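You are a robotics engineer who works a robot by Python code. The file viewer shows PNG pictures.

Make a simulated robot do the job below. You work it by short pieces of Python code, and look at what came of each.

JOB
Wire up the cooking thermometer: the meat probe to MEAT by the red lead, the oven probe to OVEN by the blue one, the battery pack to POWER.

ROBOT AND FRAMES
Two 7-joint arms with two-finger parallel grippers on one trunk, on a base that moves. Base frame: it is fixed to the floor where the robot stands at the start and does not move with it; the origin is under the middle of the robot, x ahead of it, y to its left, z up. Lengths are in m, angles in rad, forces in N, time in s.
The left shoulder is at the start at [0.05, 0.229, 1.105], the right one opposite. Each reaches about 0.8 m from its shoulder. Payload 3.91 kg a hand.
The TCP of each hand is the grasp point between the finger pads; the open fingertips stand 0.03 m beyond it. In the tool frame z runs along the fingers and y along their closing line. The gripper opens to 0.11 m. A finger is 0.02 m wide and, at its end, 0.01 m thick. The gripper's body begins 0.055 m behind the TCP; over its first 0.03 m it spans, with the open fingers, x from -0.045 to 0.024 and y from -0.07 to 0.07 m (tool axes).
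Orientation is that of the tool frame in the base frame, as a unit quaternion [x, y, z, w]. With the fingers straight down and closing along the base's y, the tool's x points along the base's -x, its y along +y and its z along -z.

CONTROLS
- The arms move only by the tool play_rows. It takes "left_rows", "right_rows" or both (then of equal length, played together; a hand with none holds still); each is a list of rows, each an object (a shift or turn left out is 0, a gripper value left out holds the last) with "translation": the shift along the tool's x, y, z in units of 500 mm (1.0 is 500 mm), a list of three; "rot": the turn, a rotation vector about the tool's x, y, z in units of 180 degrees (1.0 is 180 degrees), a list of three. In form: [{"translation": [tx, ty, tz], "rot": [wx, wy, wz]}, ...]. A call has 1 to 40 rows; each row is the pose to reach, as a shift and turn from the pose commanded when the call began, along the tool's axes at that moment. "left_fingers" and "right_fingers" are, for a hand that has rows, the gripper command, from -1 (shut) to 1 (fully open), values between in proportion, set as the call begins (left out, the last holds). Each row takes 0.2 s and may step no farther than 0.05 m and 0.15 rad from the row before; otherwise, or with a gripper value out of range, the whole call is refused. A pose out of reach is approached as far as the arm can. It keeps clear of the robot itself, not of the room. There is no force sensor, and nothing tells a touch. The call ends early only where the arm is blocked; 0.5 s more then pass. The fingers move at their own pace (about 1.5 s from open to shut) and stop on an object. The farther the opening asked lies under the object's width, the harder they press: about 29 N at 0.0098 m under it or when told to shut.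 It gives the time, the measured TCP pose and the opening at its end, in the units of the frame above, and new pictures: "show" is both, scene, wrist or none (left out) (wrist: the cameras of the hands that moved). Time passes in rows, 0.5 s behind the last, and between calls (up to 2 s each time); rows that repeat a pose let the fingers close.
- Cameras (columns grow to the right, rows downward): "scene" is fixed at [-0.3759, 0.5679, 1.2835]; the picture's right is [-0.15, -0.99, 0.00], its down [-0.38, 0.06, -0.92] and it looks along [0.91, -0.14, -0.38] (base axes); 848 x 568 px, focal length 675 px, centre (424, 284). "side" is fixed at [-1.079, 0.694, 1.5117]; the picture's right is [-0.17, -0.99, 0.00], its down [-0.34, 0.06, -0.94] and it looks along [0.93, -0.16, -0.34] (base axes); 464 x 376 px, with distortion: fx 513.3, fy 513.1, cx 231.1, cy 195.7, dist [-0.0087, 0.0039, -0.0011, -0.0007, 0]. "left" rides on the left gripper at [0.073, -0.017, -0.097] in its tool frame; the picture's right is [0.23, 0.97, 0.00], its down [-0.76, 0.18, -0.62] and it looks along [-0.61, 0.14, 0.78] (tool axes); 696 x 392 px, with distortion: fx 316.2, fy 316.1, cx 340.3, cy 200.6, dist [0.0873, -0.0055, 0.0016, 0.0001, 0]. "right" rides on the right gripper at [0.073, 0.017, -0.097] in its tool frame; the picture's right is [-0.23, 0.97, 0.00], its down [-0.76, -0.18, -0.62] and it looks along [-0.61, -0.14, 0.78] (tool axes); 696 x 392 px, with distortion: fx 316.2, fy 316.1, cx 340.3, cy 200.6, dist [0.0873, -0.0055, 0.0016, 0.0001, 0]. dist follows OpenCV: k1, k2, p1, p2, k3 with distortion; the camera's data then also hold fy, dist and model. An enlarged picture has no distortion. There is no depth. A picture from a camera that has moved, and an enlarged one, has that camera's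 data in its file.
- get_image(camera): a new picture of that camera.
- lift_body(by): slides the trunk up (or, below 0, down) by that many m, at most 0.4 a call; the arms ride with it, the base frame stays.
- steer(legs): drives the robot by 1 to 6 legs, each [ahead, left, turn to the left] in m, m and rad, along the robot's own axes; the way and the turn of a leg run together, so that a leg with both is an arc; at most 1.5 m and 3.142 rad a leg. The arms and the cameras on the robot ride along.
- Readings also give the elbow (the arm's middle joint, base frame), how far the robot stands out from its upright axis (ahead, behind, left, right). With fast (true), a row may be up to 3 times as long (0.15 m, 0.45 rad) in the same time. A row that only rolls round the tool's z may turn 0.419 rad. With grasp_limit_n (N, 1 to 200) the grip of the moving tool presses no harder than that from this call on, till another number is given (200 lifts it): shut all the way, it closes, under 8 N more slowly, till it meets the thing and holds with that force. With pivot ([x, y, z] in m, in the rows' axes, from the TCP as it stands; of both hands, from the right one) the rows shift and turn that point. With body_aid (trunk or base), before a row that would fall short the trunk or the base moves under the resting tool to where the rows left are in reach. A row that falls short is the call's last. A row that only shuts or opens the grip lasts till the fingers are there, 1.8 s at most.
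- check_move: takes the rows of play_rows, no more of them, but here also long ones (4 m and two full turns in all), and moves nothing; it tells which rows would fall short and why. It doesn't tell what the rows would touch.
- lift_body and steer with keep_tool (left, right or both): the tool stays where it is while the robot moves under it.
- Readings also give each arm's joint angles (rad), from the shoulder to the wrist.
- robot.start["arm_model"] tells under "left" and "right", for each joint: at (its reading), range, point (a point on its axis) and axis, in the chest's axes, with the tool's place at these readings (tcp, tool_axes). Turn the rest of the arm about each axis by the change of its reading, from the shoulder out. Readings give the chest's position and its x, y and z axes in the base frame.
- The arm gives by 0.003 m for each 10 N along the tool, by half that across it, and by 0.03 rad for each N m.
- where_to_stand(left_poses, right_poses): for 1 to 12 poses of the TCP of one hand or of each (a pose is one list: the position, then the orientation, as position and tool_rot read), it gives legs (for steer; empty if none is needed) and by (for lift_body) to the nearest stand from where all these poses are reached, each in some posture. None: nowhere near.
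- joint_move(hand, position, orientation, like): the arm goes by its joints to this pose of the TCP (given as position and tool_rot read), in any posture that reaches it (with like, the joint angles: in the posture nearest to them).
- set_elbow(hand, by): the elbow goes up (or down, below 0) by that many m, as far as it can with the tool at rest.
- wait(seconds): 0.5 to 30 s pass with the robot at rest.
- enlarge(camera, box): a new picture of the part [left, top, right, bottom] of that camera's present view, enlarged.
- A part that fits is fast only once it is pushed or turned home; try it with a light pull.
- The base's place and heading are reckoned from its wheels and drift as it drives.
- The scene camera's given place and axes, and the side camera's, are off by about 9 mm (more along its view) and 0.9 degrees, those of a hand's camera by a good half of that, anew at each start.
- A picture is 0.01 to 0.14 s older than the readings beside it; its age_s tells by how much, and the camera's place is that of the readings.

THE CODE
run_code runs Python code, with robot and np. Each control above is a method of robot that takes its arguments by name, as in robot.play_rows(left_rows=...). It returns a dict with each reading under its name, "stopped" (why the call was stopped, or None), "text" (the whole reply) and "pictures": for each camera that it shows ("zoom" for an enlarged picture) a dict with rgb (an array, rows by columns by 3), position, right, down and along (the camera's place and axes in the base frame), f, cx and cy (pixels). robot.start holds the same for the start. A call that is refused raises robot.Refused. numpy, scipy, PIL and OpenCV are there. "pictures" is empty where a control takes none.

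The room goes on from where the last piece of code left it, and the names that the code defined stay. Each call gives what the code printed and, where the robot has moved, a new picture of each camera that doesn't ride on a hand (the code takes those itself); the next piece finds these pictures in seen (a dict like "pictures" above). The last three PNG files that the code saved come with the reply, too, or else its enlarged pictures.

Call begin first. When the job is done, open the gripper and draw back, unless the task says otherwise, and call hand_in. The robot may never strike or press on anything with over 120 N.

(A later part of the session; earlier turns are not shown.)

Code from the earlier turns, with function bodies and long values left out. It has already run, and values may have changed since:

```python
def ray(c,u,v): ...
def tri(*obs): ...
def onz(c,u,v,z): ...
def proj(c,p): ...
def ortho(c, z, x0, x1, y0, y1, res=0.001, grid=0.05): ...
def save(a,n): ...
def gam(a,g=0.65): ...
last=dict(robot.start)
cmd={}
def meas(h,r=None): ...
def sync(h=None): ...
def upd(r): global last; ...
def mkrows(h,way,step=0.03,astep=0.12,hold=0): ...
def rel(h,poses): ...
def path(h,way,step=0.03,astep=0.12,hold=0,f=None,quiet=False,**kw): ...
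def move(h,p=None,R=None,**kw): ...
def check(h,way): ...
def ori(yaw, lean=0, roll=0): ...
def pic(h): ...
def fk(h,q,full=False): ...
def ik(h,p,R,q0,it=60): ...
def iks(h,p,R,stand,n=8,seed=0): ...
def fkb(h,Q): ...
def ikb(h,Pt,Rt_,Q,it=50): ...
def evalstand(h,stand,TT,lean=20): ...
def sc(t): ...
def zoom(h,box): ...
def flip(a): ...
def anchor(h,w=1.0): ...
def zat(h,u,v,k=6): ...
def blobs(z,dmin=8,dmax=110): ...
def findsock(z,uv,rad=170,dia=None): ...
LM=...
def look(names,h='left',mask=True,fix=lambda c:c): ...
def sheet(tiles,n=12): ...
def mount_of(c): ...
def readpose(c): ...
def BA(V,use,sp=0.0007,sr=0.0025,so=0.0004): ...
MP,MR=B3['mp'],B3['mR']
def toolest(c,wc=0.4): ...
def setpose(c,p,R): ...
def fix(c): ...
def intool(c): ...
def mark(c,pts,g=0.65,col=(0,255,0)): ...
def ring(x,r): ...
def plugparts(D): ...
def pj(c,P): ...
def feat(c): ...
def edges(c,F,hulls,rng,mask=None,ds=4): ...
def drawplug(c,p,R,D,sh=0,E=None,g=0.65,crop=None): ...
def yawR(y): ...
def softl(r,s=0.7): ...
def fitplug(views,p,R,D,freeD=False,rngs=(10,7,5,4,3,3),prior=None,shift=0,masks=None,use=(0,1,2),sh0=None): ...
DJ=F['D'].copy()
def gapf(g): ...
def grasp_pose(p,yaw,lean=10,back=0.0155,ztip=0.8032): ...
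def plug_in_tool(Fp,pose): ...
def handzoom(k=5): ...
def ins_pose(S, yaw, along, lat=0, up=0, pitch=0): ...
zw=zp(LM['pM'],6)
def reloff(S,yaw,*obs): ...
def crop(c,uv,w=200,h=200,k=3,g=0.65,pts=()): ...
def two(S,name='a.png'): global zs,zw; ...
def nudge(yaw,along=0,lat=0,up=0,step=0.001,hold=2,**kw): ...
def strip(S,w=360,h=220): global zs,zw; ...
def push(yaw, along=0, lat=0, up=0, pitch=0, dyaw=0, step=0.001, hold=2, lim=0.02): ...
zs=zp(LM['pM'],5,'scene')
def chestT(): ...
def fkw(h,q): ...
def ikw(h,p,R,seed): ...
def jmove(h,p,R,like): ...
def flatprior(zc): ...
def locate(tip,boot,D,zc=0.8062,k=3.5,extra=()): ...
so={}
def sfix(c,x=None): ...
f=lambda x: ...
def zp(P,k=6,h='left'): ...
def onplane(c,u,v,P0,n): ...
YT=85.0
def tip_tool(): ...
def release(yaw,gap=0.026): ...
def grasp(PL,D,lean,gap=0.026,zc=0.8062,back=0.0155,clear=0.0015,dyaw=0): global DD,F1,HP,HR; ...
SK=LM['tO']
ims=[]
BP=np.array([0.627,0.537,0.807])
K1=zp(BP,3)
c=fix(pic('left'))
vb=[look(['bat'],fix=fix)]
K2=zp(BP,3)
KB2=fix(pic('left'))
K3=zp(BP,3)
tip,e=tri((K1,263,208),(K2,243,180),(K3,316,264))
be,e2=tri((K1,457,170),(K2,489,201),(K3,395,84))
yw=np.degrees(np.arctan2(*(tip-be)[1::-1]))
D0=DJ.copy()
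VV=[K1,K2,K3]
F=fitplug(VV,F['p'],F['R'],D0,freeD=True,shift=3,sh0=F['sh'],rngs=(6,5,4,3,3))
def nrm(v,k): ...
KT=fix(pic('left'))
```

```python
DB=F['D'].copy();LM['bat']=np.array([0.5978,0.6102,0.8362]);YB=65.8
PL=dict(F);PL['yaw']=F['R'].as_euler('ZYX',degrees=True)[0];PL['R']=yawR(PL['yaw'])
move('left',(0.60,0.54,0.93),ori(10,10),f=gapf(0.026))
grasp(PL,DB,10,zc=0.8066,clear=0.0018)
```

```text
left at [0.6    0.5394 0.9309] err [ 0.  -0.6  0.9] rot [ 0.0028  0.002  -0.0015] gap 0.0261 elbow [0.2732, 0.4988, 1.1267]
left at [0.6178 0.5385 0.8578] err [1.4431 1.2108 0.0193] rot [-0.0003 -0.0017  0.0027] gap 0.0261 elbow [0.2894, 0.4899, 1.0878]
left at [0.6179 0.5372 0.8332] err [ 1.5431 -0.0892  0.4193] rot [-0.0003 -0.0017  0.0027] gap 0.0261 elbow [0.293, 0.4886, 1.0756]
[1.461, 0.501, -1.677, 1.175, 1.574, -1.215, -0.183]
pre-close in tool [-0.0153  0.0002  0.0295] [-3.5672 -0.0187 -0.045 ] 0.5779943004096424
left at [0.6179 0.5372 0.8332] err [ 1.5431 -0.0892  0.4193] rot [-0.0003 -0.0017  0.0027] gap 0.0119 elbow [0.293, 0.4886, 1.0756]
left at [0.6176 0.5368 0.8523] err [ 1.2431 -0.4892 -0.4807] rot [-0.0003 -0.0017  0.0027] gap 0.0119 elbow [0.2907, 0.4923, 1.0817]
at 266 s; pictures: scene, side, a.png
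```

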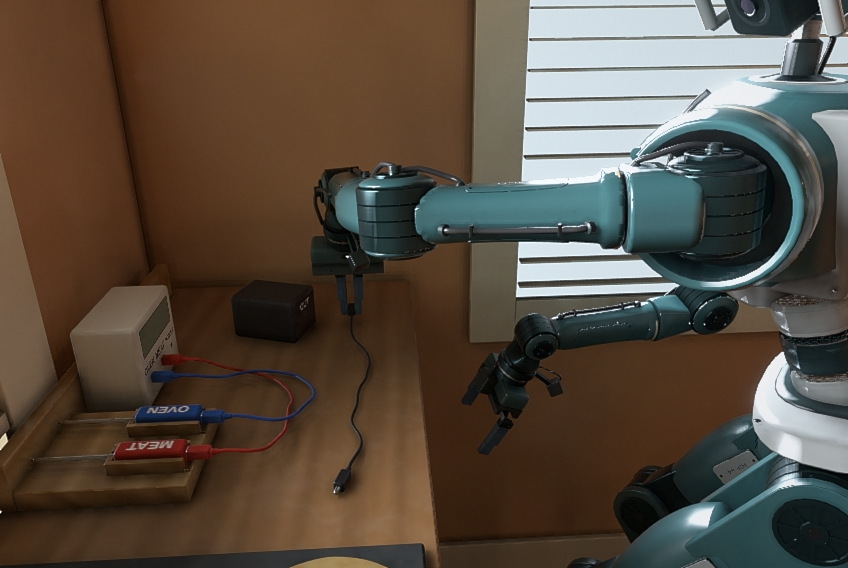

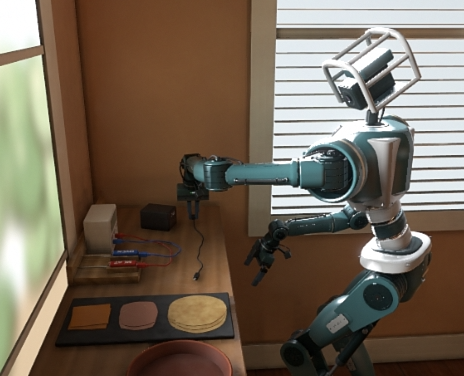

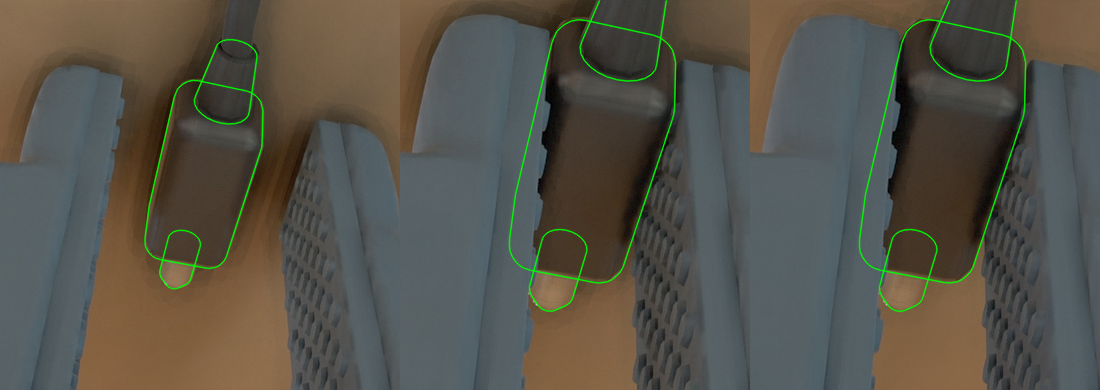

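```python
SK=LM['bat']
path('left',[((0.60,0.545,0.868),ori(25,10)),ins_pose(SK,YB,-0.02,0,0.003)],step=0.01,astep=0.06)
move('left',*ins_pose(SK,YB,-0.009,-0.002,0),step=0.005,hold=3);print(last['left_joint angles'])
two(SK,'a.png')
```

```text
left at [0.5774 0.5642 0.8651] err [-0.356  -0.6682 -0.494 ] rot [-0.0009 -0.0002  0.0019] gap 0.0119 elbow [0.2705, 0.4956, 1.102]
left at [0.5833 0.5757 0.8636] err [-0.7894  1.6183  1.006 ] rot [-0.0009 -0.0002  0.0019] gap 0.0119 elbow [0.2795, 0.496, 1.1002]
[1.552, 0.555, -1.733, 1.246, 1.456, -1.318, 1.082]
pred wrist [[345.2, 193.3], [346.3, 129.2]] scene [[425.0, 285.2], [456.2, 285.8]]
found [351.5352 198.5684  68.5253  50.967   43.5   ] [424.6339 283.4937  22.1292   7.9731  32.    ]
at 272 s; pictures: scene, side, a.png
```

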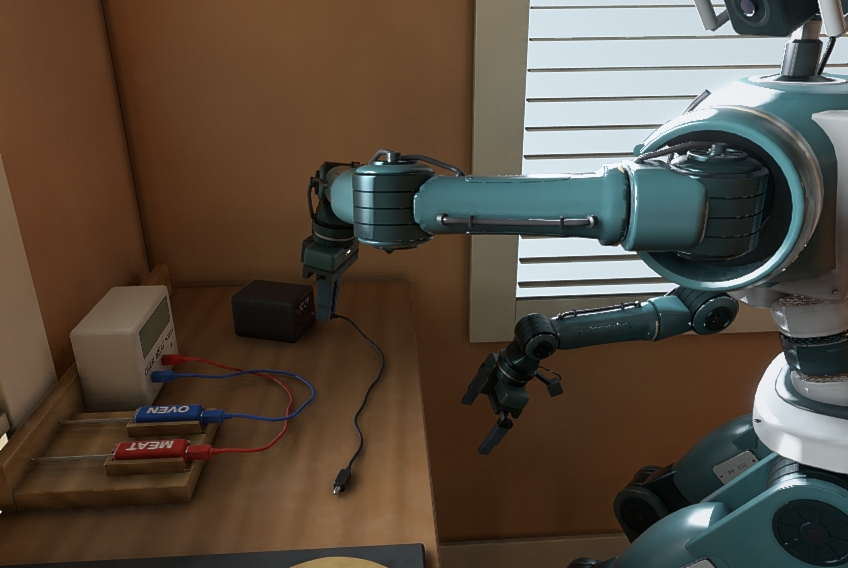

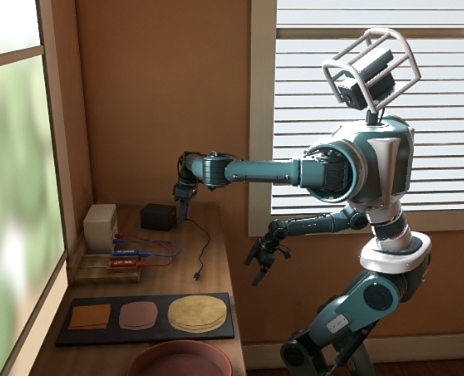

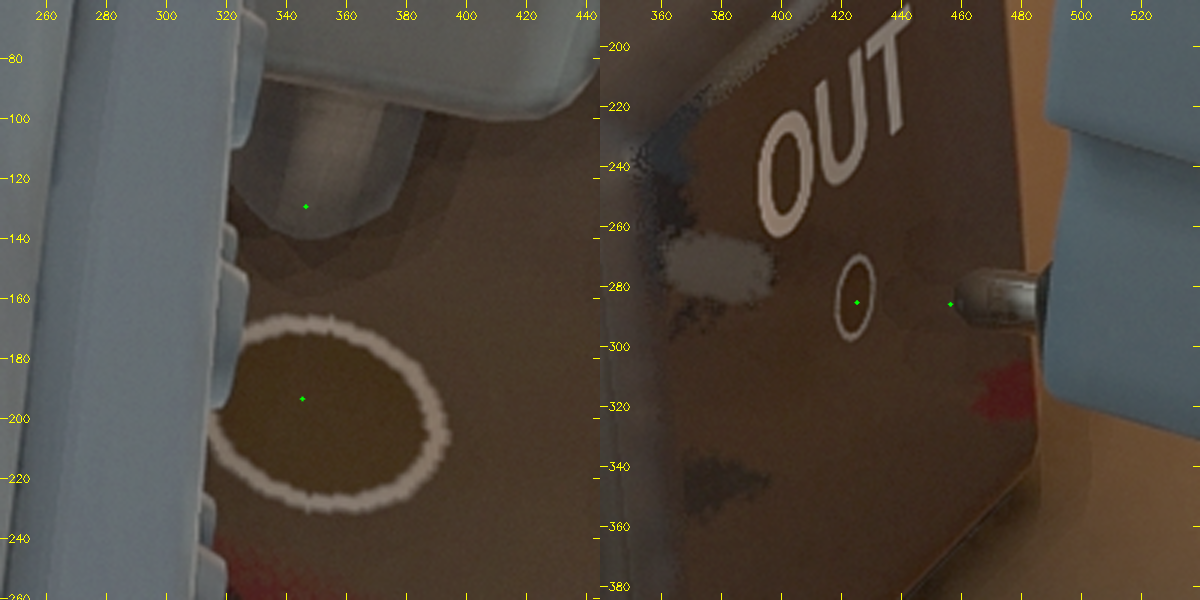

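```python
d,e=reloff(SK,YB,(zw,(351.5,198.5),(348,128)),(zs,(424.6,283.5),(458.5,283.3)));print(d,e)
push(YB,-d[0]-2.5,-d[1],-d[2],step=0.002,hold=3)
two(SK,'a.png')
```

```text
[-8.9629 -2.0662  0.1198] [-0.0127  0.0584  0.0417  0.0459]
lag along,lat,up [-0.3 -1.2 -0.5] rot [-0.0005  0.0007  0.0019] gap 0.0119
pred wrist [[347.0, 194.3], [346.4, 171.1]] scene [[425.0, 285.2], [434.8, 286.4]]
found None [424.6585 283.4     22.2571   8.4106  25.    ]
at 274 s; pictures: scene, side, a.png
```

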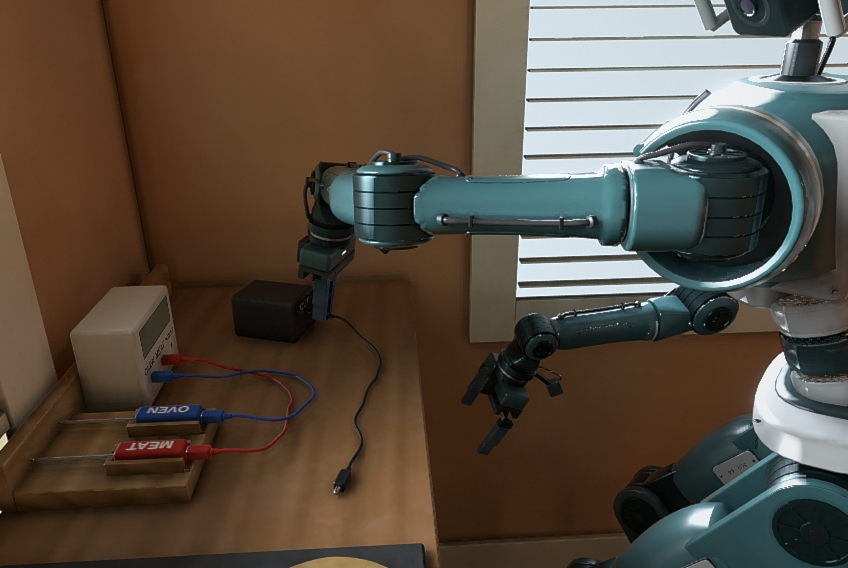

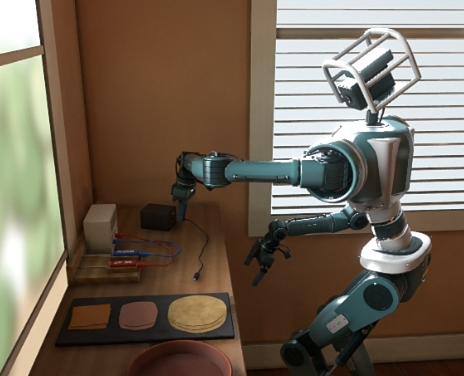

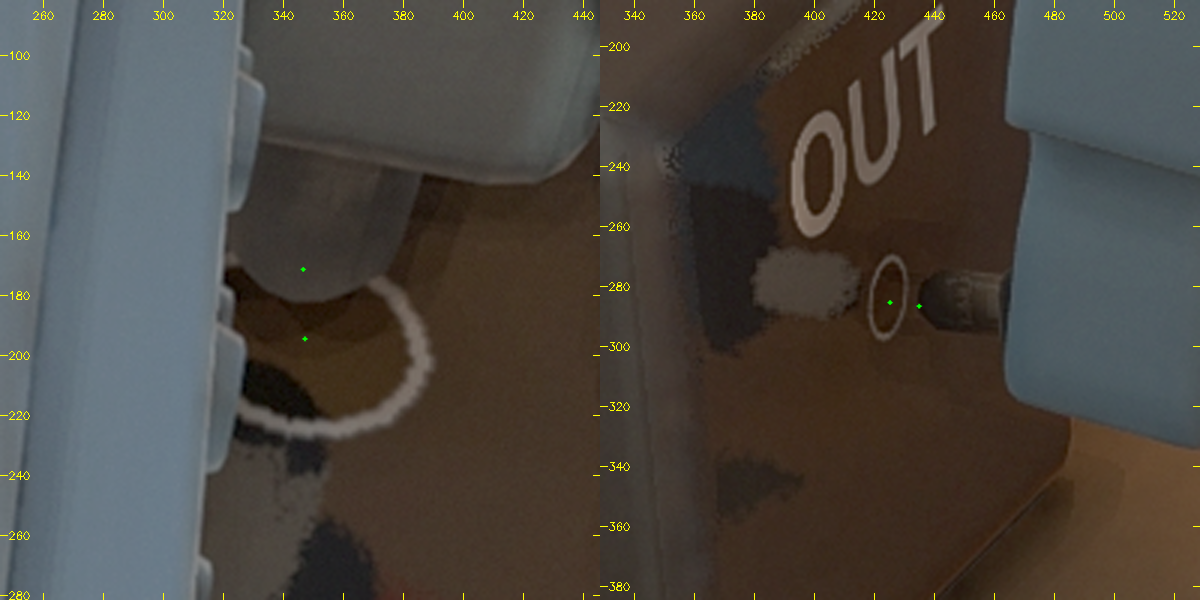

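```python
d,e=reloff(SK,YB,(zw,(346.5,194.5),(348,170)),(zs,(424.6,283.5),(436.5,284)));print(d,e)
push(YB,1,-d[1],-d[2],hold=3)
ims=[]
for s,pt in ((4,0),(3,0),(3,0.003)):
    push(YB,s,pitch=pt);ims.append(strip(SK,h=180))
save(np.vstack(ims),'a.png')
```

```text
[-3.2068 -0.4815  0.0504] [ 0.0104 -0.0487 -0.0338 -0.0373]
lag along,lat,up [ 0.3 -0.4 -0.3] rot [-0.0005  0.0007  0.0019] gap 0.0119
lag along,lat,up [ 0.2 -1.3  0.4] rot [-0.0009  0.0035 -0.0009] gap 0.0119
lag along,lat,up [-1.9 -0.2 -0.4] rot [-0.0023  0.009   0.0018] gap 0.0119
lag along,lat,up [-3.3 -0.6  0.4] rot [ 0.0035  0.006  -0.0005] gap 0.0119
at 279 s; pictures: scene, side, a.png
```

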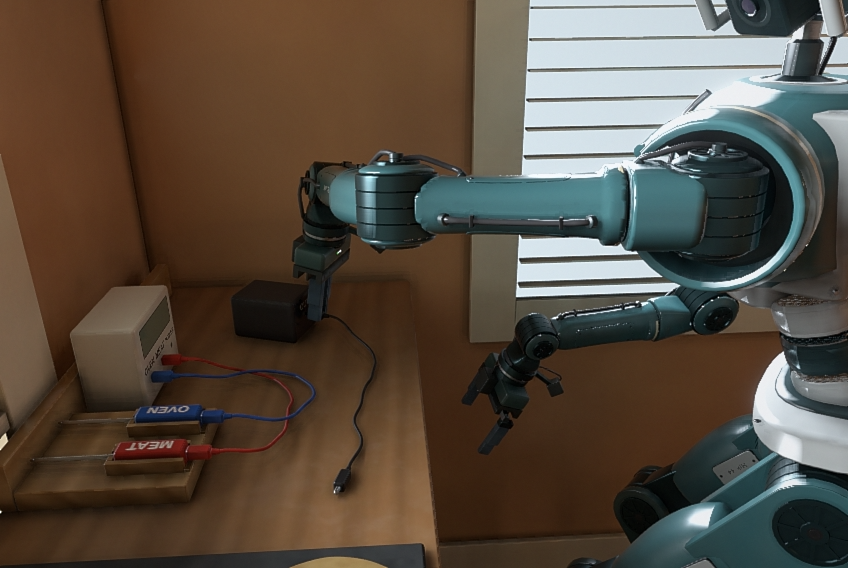

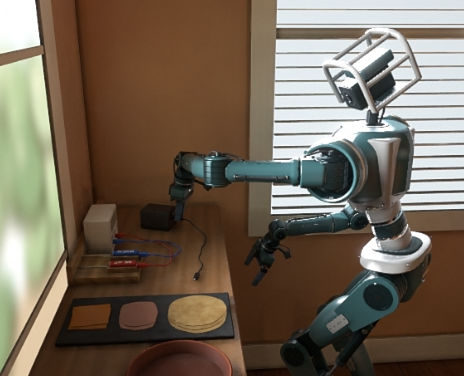

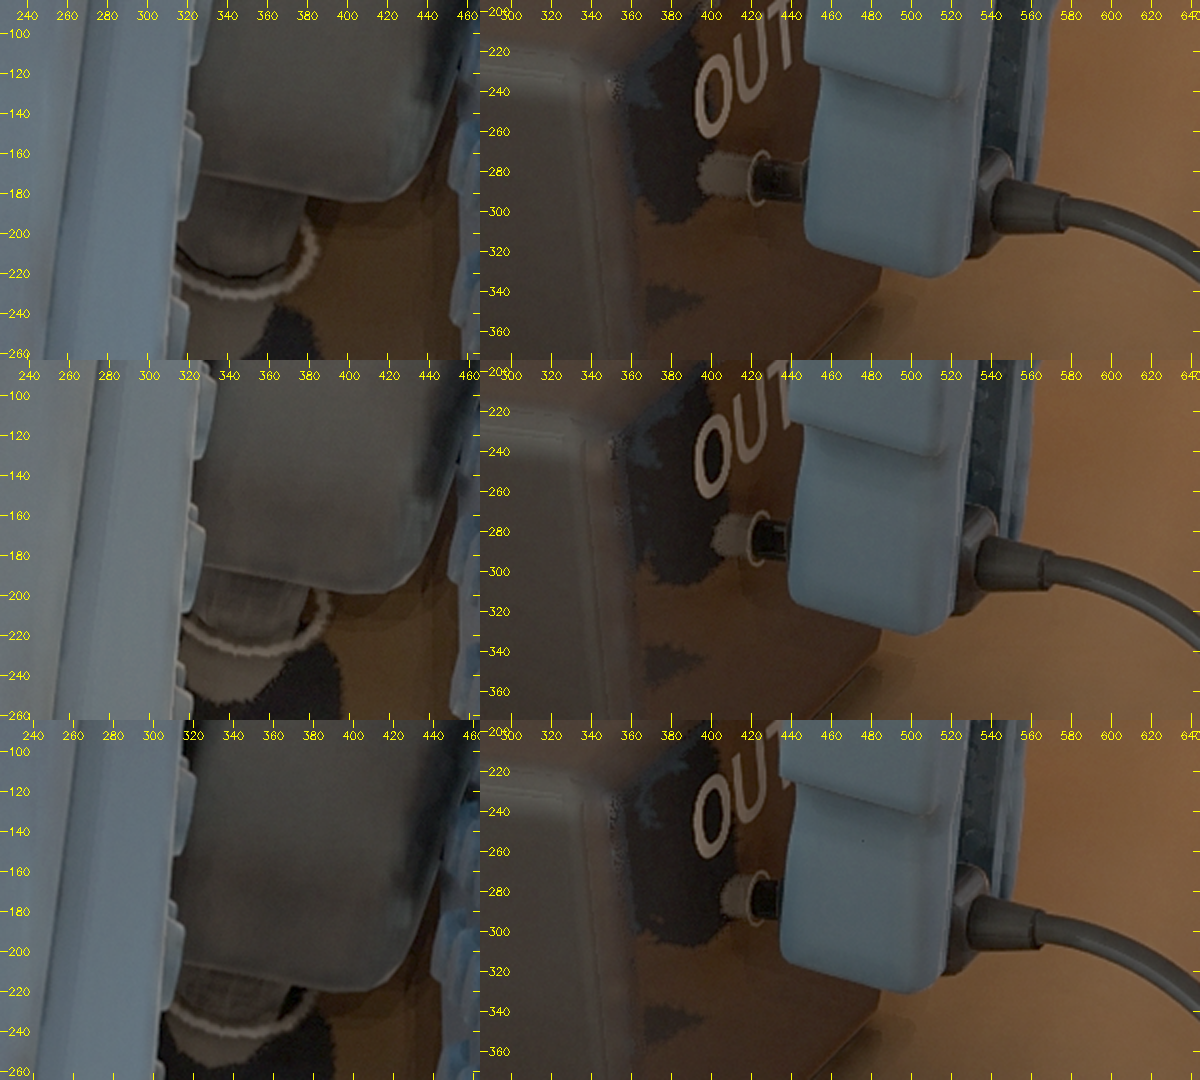

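```python
ims=[]
for s,pt in ((2,0.007),(2,0.005),(2,0.004)):
    push(YB,s,pitch=pt);ims.append(strip(SK,h=180))
save(np.vstack(ims),'a.png')
```

```text
lag along,lat,up [-1.4 -0.1 -0.6] rot [0.0008 0.0051 0.0004] gap 0.0119
lag along,lat,up [-2.1 -0.6  0.1] rot [ 0.0013  0.0029 -0.0041] gap 0.0119
lag along,lat,up [-0.9  0.9  0.5] rot [-0.0011  0.0035 -0.0015] gap 0.0119
at 282 s; pictures: scene, side, a.png
```

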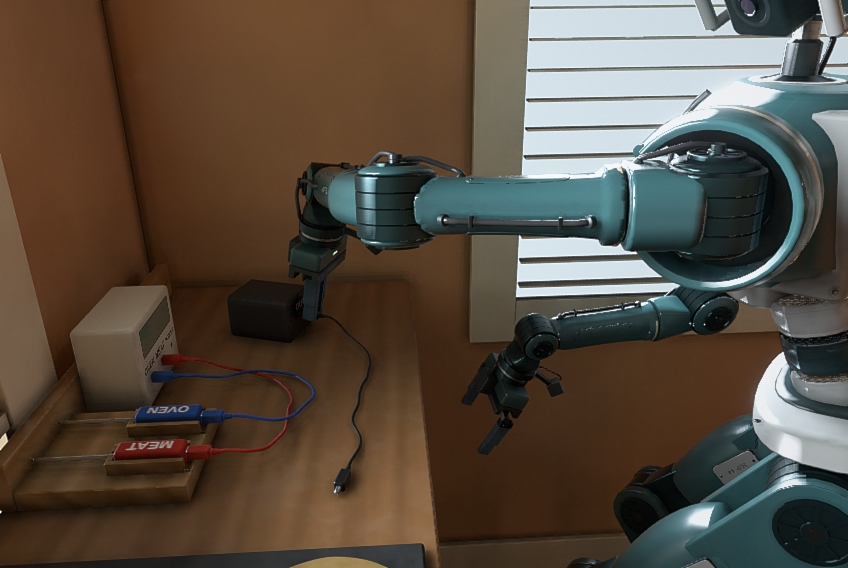

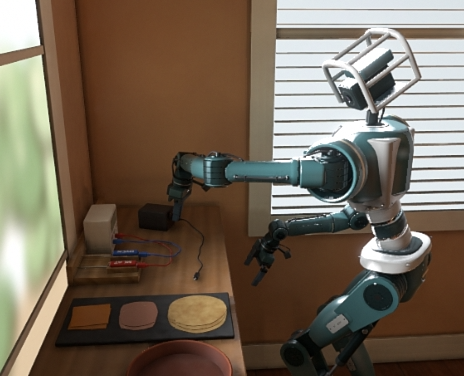

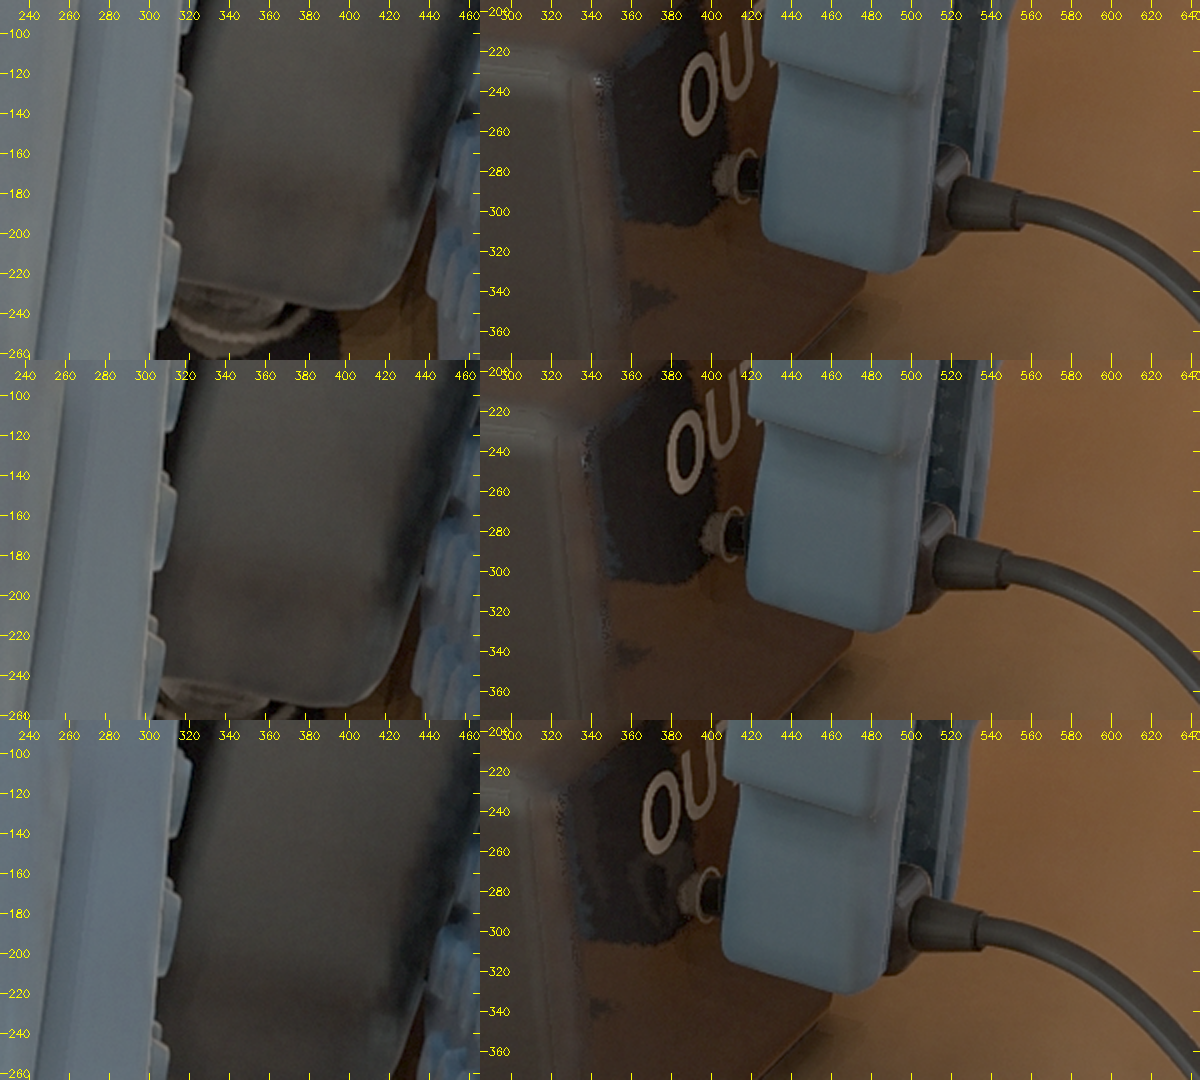

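```python
ims=[];SK2=SK+yawR(YB).apply([0.008,0,0])
push(YB,-1.0,up=-1.8,pitch=-0.008);ims.append(strip(SK2,h=180))
for s,pt in ((2.5,0.003),(2,0.002)):
    push(YB,s,pitch=pt);ims.append(strip(SK2,h=180))
save(np.vstack(ims),'a.png')
```

```text
lag along,lat,up [-0.2  0.7  2.1] rot [ 0.0004 -0.0055  0.0003] gap 0.0119
lag along,lat,up [0.7 0.3 2.6] rot [ 0.0028  0.0009 -0.0022] gap 0.0119
lag along,lat,up [-1.6 -0.2  1.1] rot [ 0.0001  0.0023 -0.0025] gap 0.0119
at 285 s; pictures: scene, side, a.png
```

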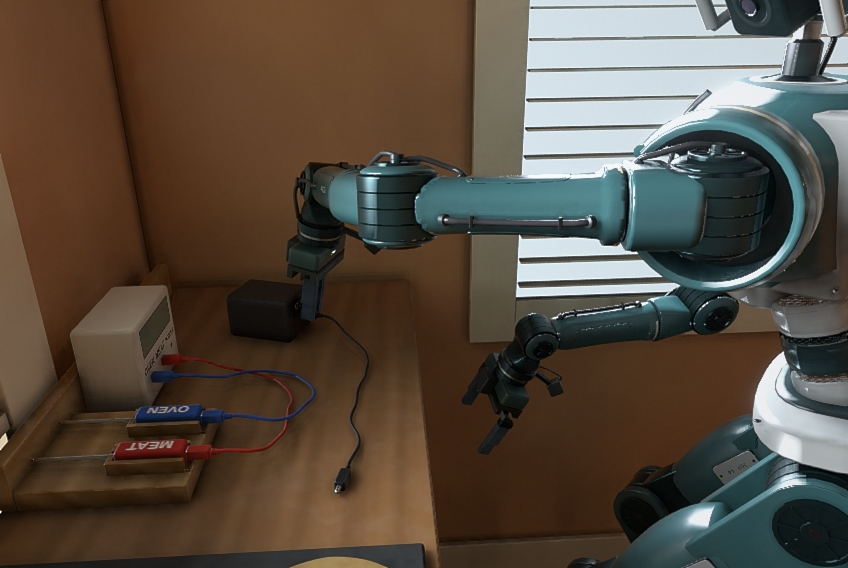

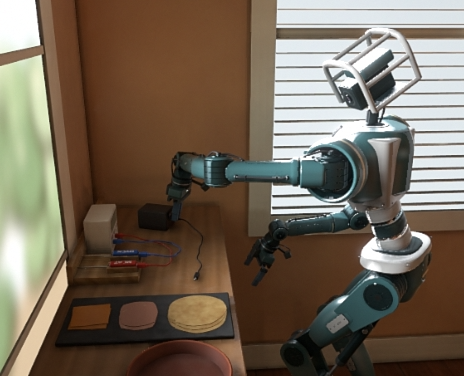

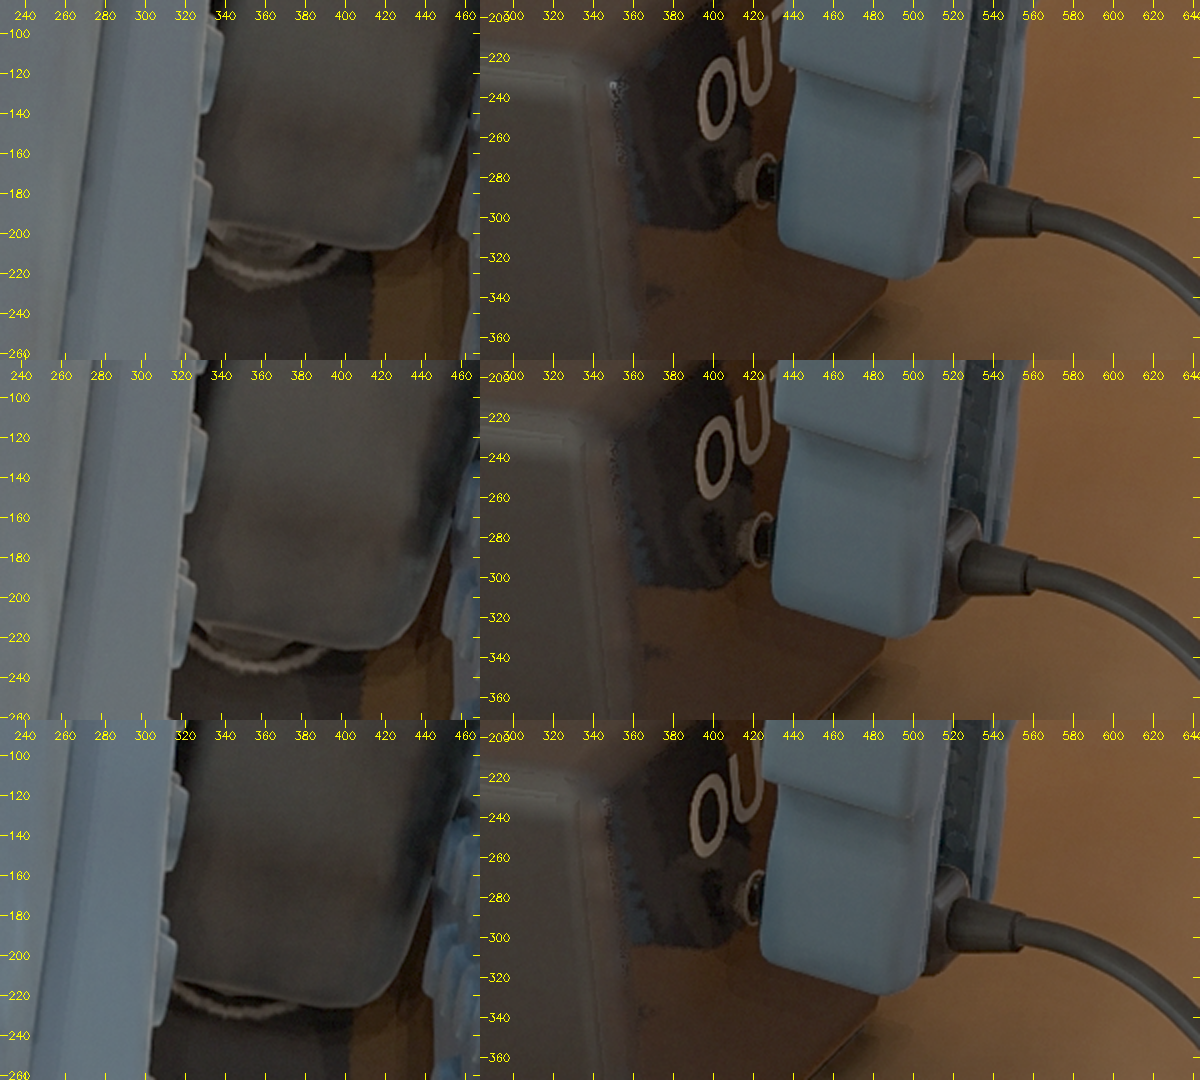

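```python
ims=[]
for s,u,pt in ((0.5,-1.0,0),(2,0,0.002),(2,0,0.002)):
    push(YB,s,up=u,pitch=pt);ims.append(strip(SK2,h=180))
save(np.vstack(ims),'a.png')
```

```text
lag along,lat,up [-1.9 -1.3  3. ] rot [-0.0009  0.0005 -0.0043] gap 0.0119
lag along,lat,up [-1.3 -1.4  3.4] rot [-0.0025  0.0036 -0.0044] gap 0.0119
lag along,lat,up [-0.9 -1.6  2.3] rot [ 0.0022  0.0023 -0.0012] gap 0.0119
at 287 s; pictures: scene, side, a.png
```

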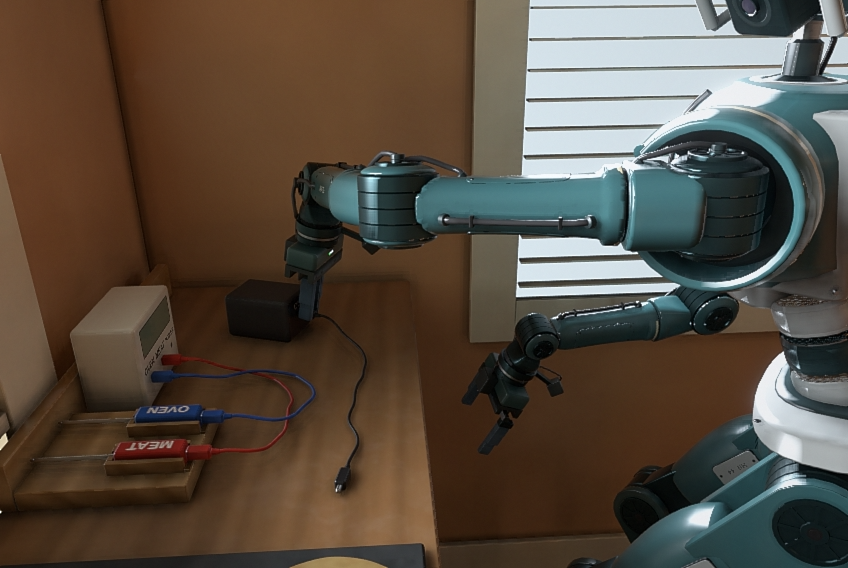

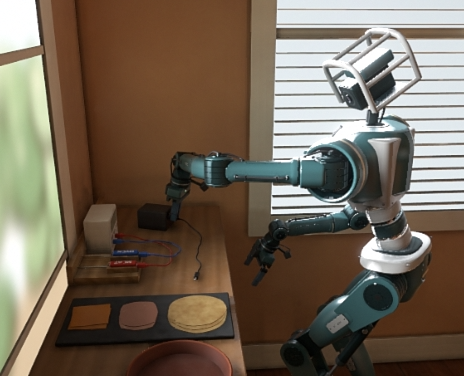

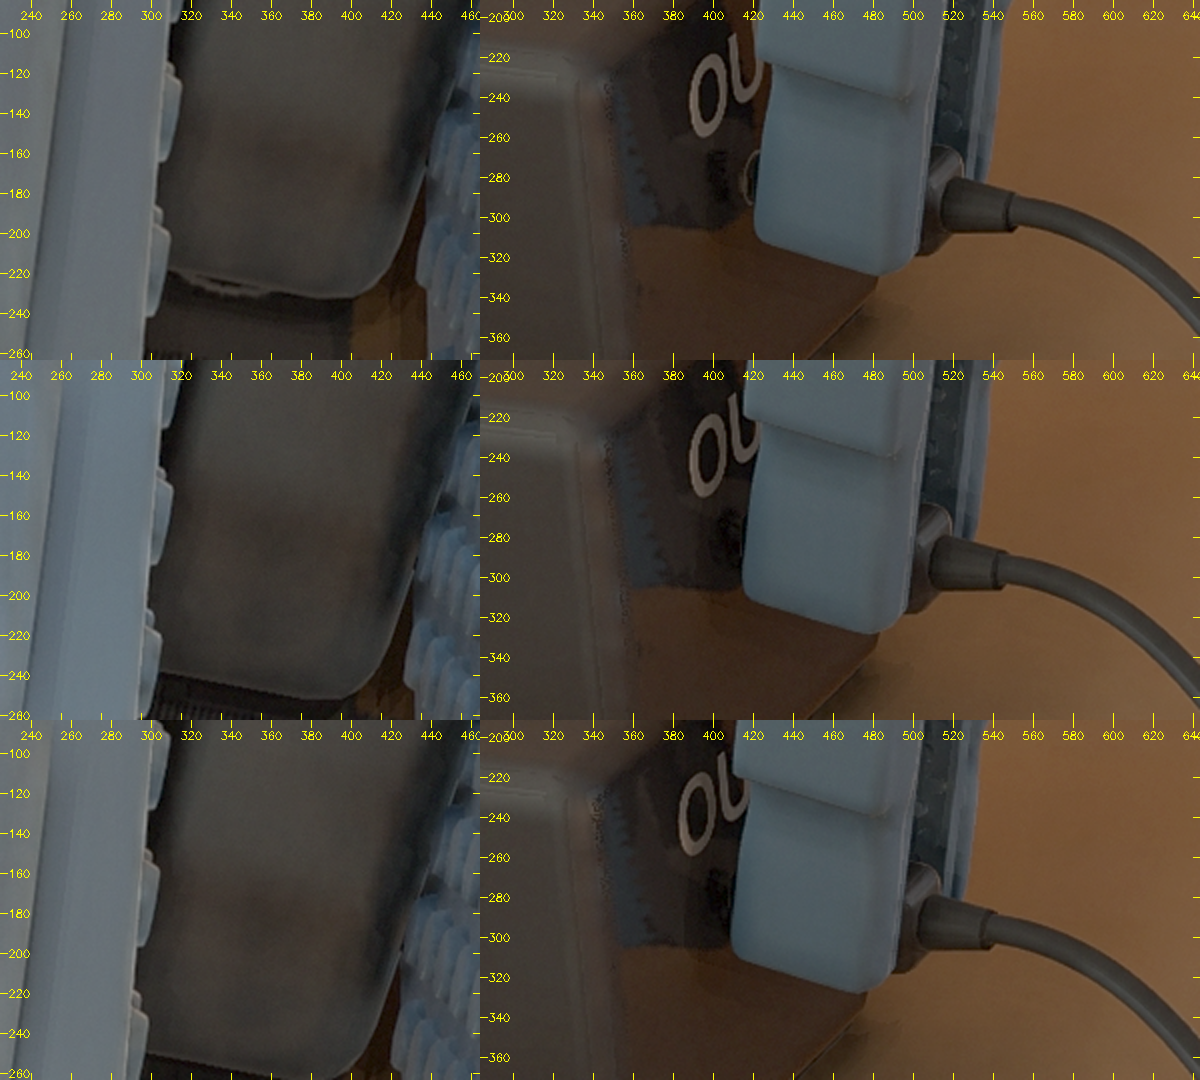

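```python
ims=[]
push(YB,-1.2,lat=-0.6,up=2.8,pitch=-0.012);ims.append(strip(SK2,h=180))
push(YB,-1.8);ims.append(strip(SK2,h=180))
push(YB,1.8);ims.append(strip(SK2,h=180))
save(np.vstack(ims),'a.png')
```

```text
lag along,lat,up [ 0.4 -1.  -0.5] rot [ 0.0004  0.0059 -0.0025] gap 0.0119
lag along,lat,up [ 2.1 -0.8 -0.6] rot [ 0.0022 -0.0024 -0.0023] gap 0.0119
lag along,lat,up [ 0.4 -1.  -0.6] rot [ 0.003  -0.0008  0.0006] gap 0.0119
at 290 s; pictures: scene, side, a.png
```

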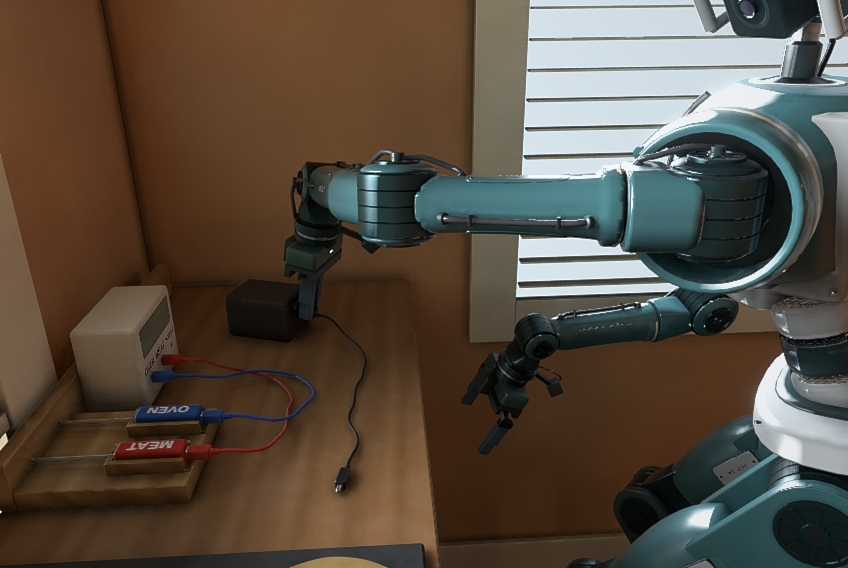

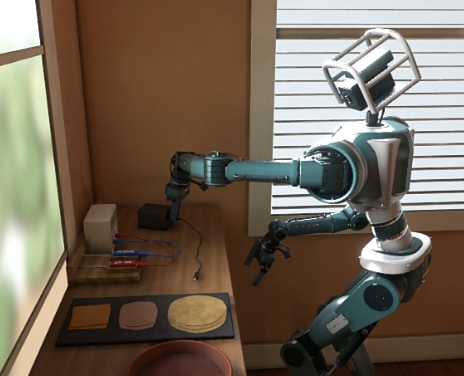

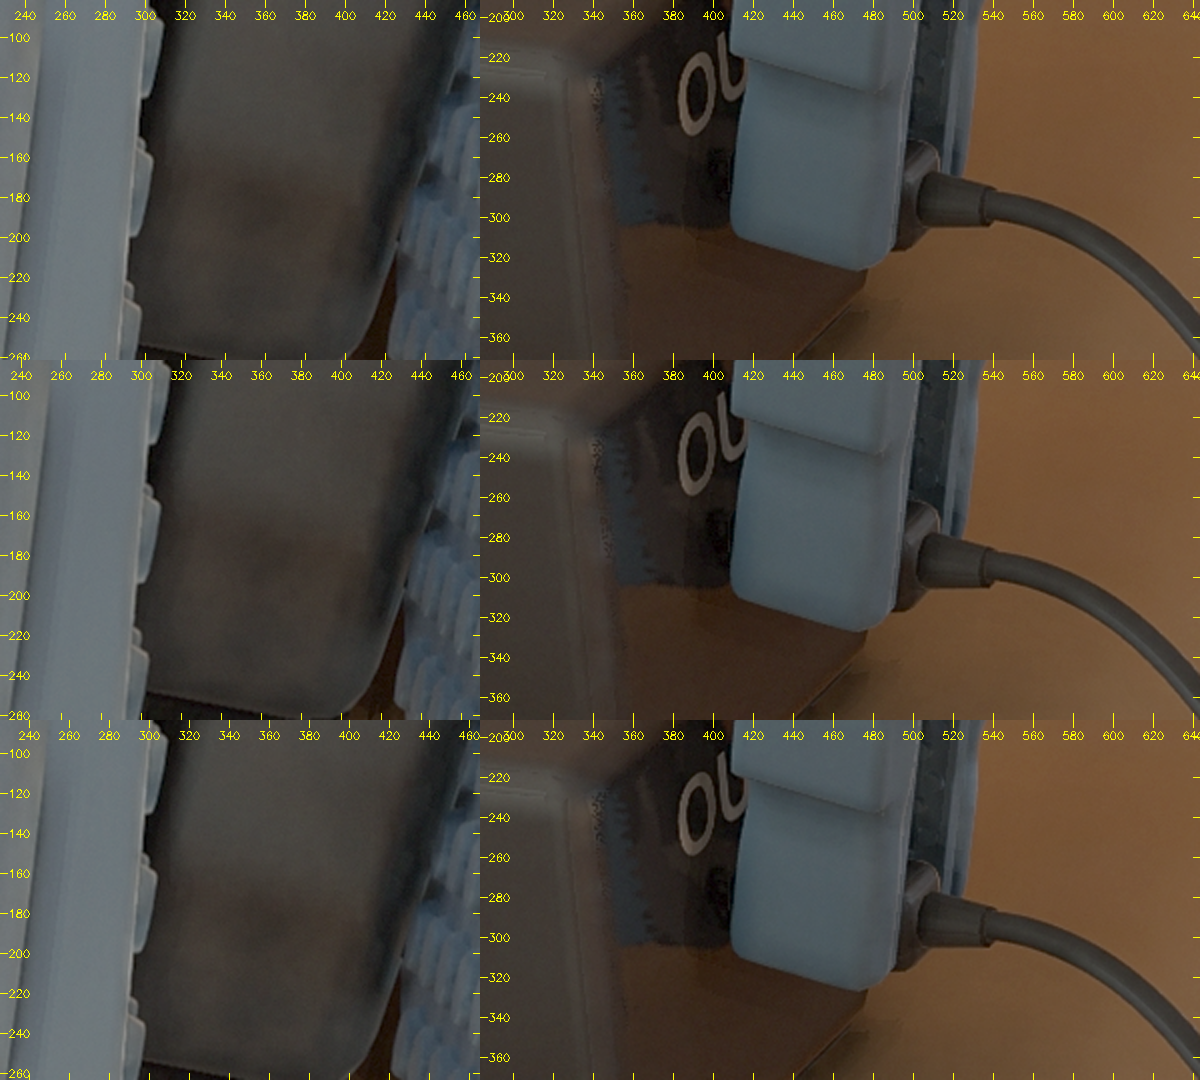

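```python
release(YB)
SB=SK+yawR(YB).apply([0.011,0,0])
zs=zp(SB,6,'scene');save(gam(zs['rgb'],0.5),'a.png')
move('left',(0.585,0.60,0.93),ori(40,10),f=1,hold=3)
move('left',(0.585,0.625,0.92),ori(-24,10),hold=3)
z=zp(SB,5);save(gam(z['rgb'],0.5),'b.png');ZB=z
```

```text
left at [0.5905 0.5893 0.9114] err [ 1.6381 -0.1525 -0.0312] rot [0.0019 0.0025 0.0006] gap 0.0259 elbow [0.279, 0.4949, 1.1197]
left at [0.5864 0.6015 0.9299] err [ 1.4  1.5 -0.1] rot [ 0.0008 -0.0022  0.005 ] gap 0.11 elbow [0.2748, 0.4967, 1.125]
left at [0.5841 0.6237 0.9199] err [-0.9 -1.3 -0.1] rot [ 0.0038 -0.0024  0.0004] gap 0.11 elbow [0.2924, 0.4915, 1.105]
at 298 s; pictures: scene, side, a.png, b.png
```

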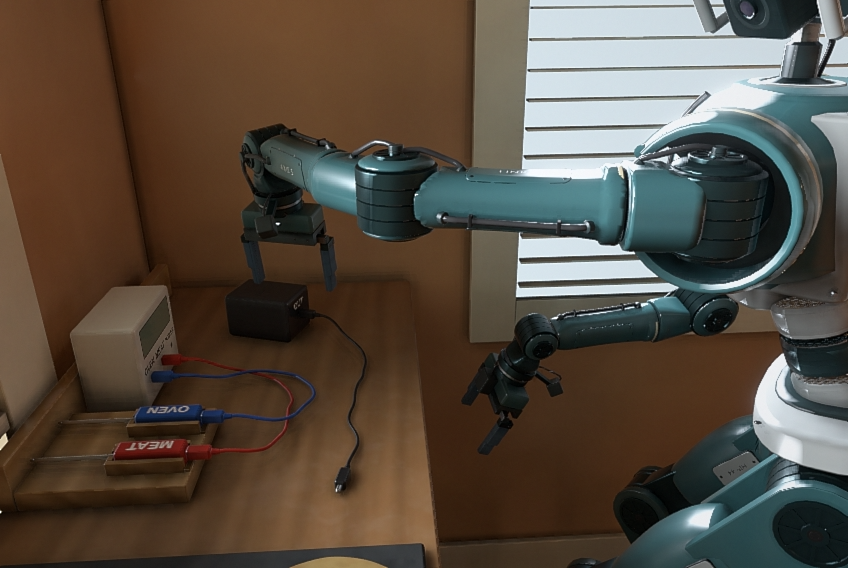

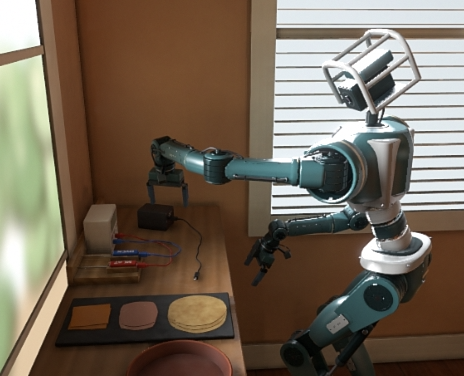

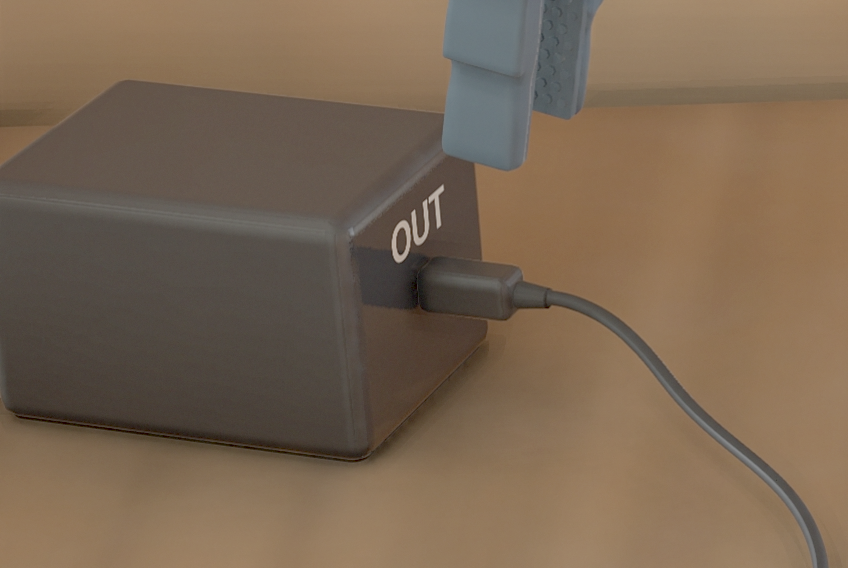

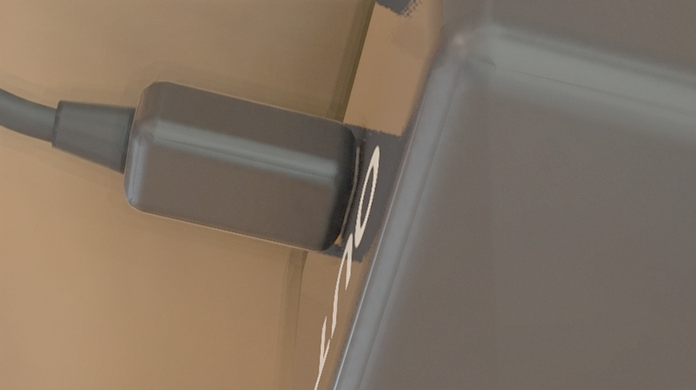

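```python
def edgeview(Sx,yaw,off=0.002,k=6):
    n=yawR(yaw).apply([1,0,0]);p,R=cmd['left'];cam=p+R.apply(MP);dd=(cam-Sx)@n+off
    move('left',p-n*dd,hold=3,quiet=True);return zp(Sx,k)
z=edgeview(SB,YB);save(gam(z['rgb'],0.5),'a.png')
path('left',[((0.50,0.56,0.98),ori(40,10)),((0.25,0.56,0.92),ori(150,8))],hold=3);print(last['left_joint angles'])
c=fix(pic('left'));save(gam(ortho(c,0.8062,0.15,0.33,0.50,0.64,res=0.0003,grid=0.02)),'b.png')
```

```text
left at [0.2513 0.5609 0.9187] err [ 1.3  0.9 -1.3] rot [ 0.0041  0.0003 -0.0002] gap 0.11 elbow [-0.0067, 0.4375, 1.1054]
[1.698, 1.532, -1.691, 2.018, 1.473, -1.669, 2.307]
at 305 s; pictures: scene, side, a.png, b.png
```

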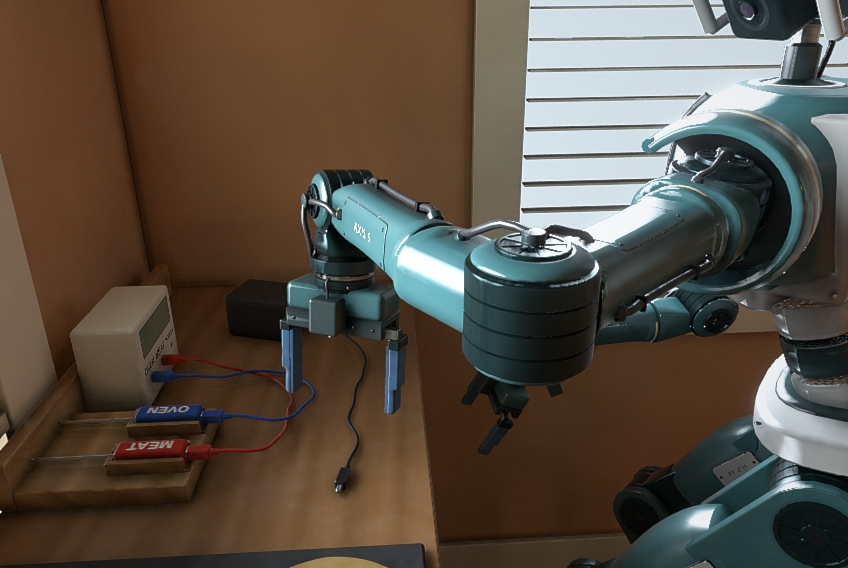

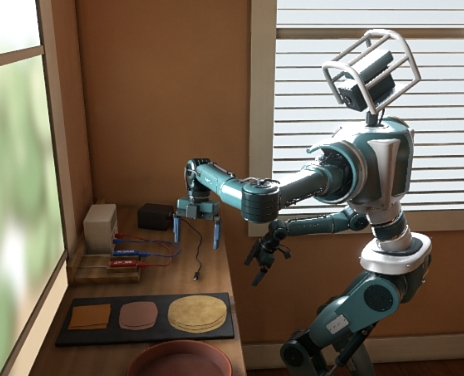

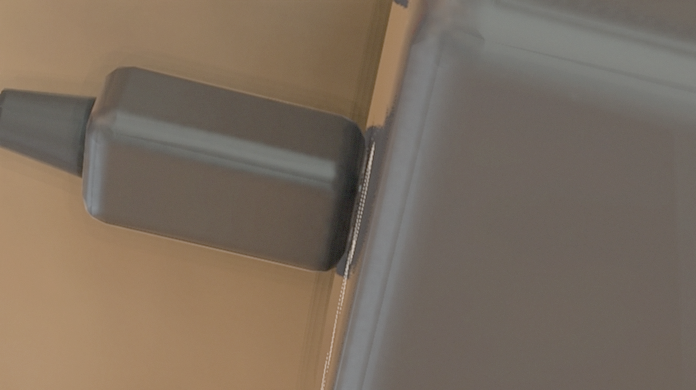

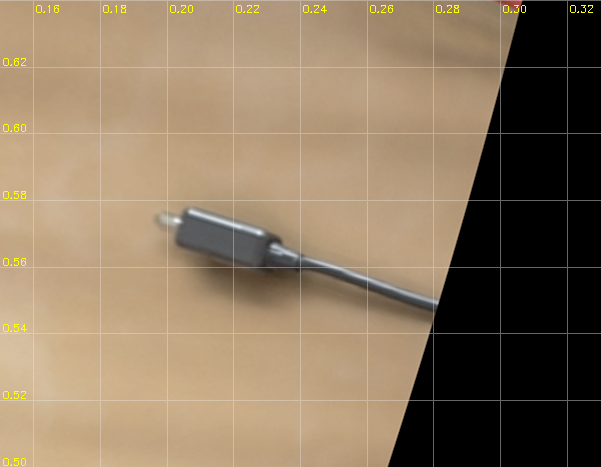

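```python
PL=locate((0.196,0.5745),(0.2395,0.561),DB);save(drawplug(PL['z'],PL['p'],PL['R'],DB),'b.png')
gp,gR=grasp_pose(PL['p'],PL['yaw'],18);print(ikw('left',gp,gR,last['left_joint angles']))
r=check('left',[(gp+[0,0,0.025],gR),(gp,gR)])
if 'every row' in r['text']: grasp(PL,DB,18)
```

```text
plug [0.2058 0.5712 0.8062] 163.29695064345418 0.4092004862938552 119
(array([ 1.332 ,  1.4555, -1.6224,  1.9563,  1.2684, -1.5827,  2.6008]), np.float64(0.4011780340963247))
every row is in reach
left at [0.2307 0.5635 0.8574] err [ 1.1571 -0.5394 -0.4219] rot [ 0.0044 -0.0021  0.0001] gap 0.0256 elbow [0.0132, 0.4494, 1.1028]
left at [0.2286 0.5647 0.8344] err [-0.9429  0.6606  1.5781] rot [ 0.0044 -0.0021  0.0001] gap 0.0256 elbow [0.0141, 0.4521, 1.1]
[1.506, 1.449, -1.819, 1.953, 1.278, -1.552, 2.613]
pre-close in tool [-0.016   0.0003  0.0339] [162.1569  -0.0784  -0.0378] 0.5149226341223994
left at [0.2287 0.5649 0.8344] err [-0.8429  0.8606  1.5781] rot [-0.004  -0.0029 -0.0007] gap 0.012 elbow [0.0149, 0.4535, 1.1001]
left at [0.23   0.5645 0.8522] err [ 0.4571  0.4606 -0.6219] rot [-0.004  -0.0029 -0.0007] gap 0.012 elbow [0.0073, 0.4515, 1.1019]
at 311 s; pictures: scene, side, b.png, a.png
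```

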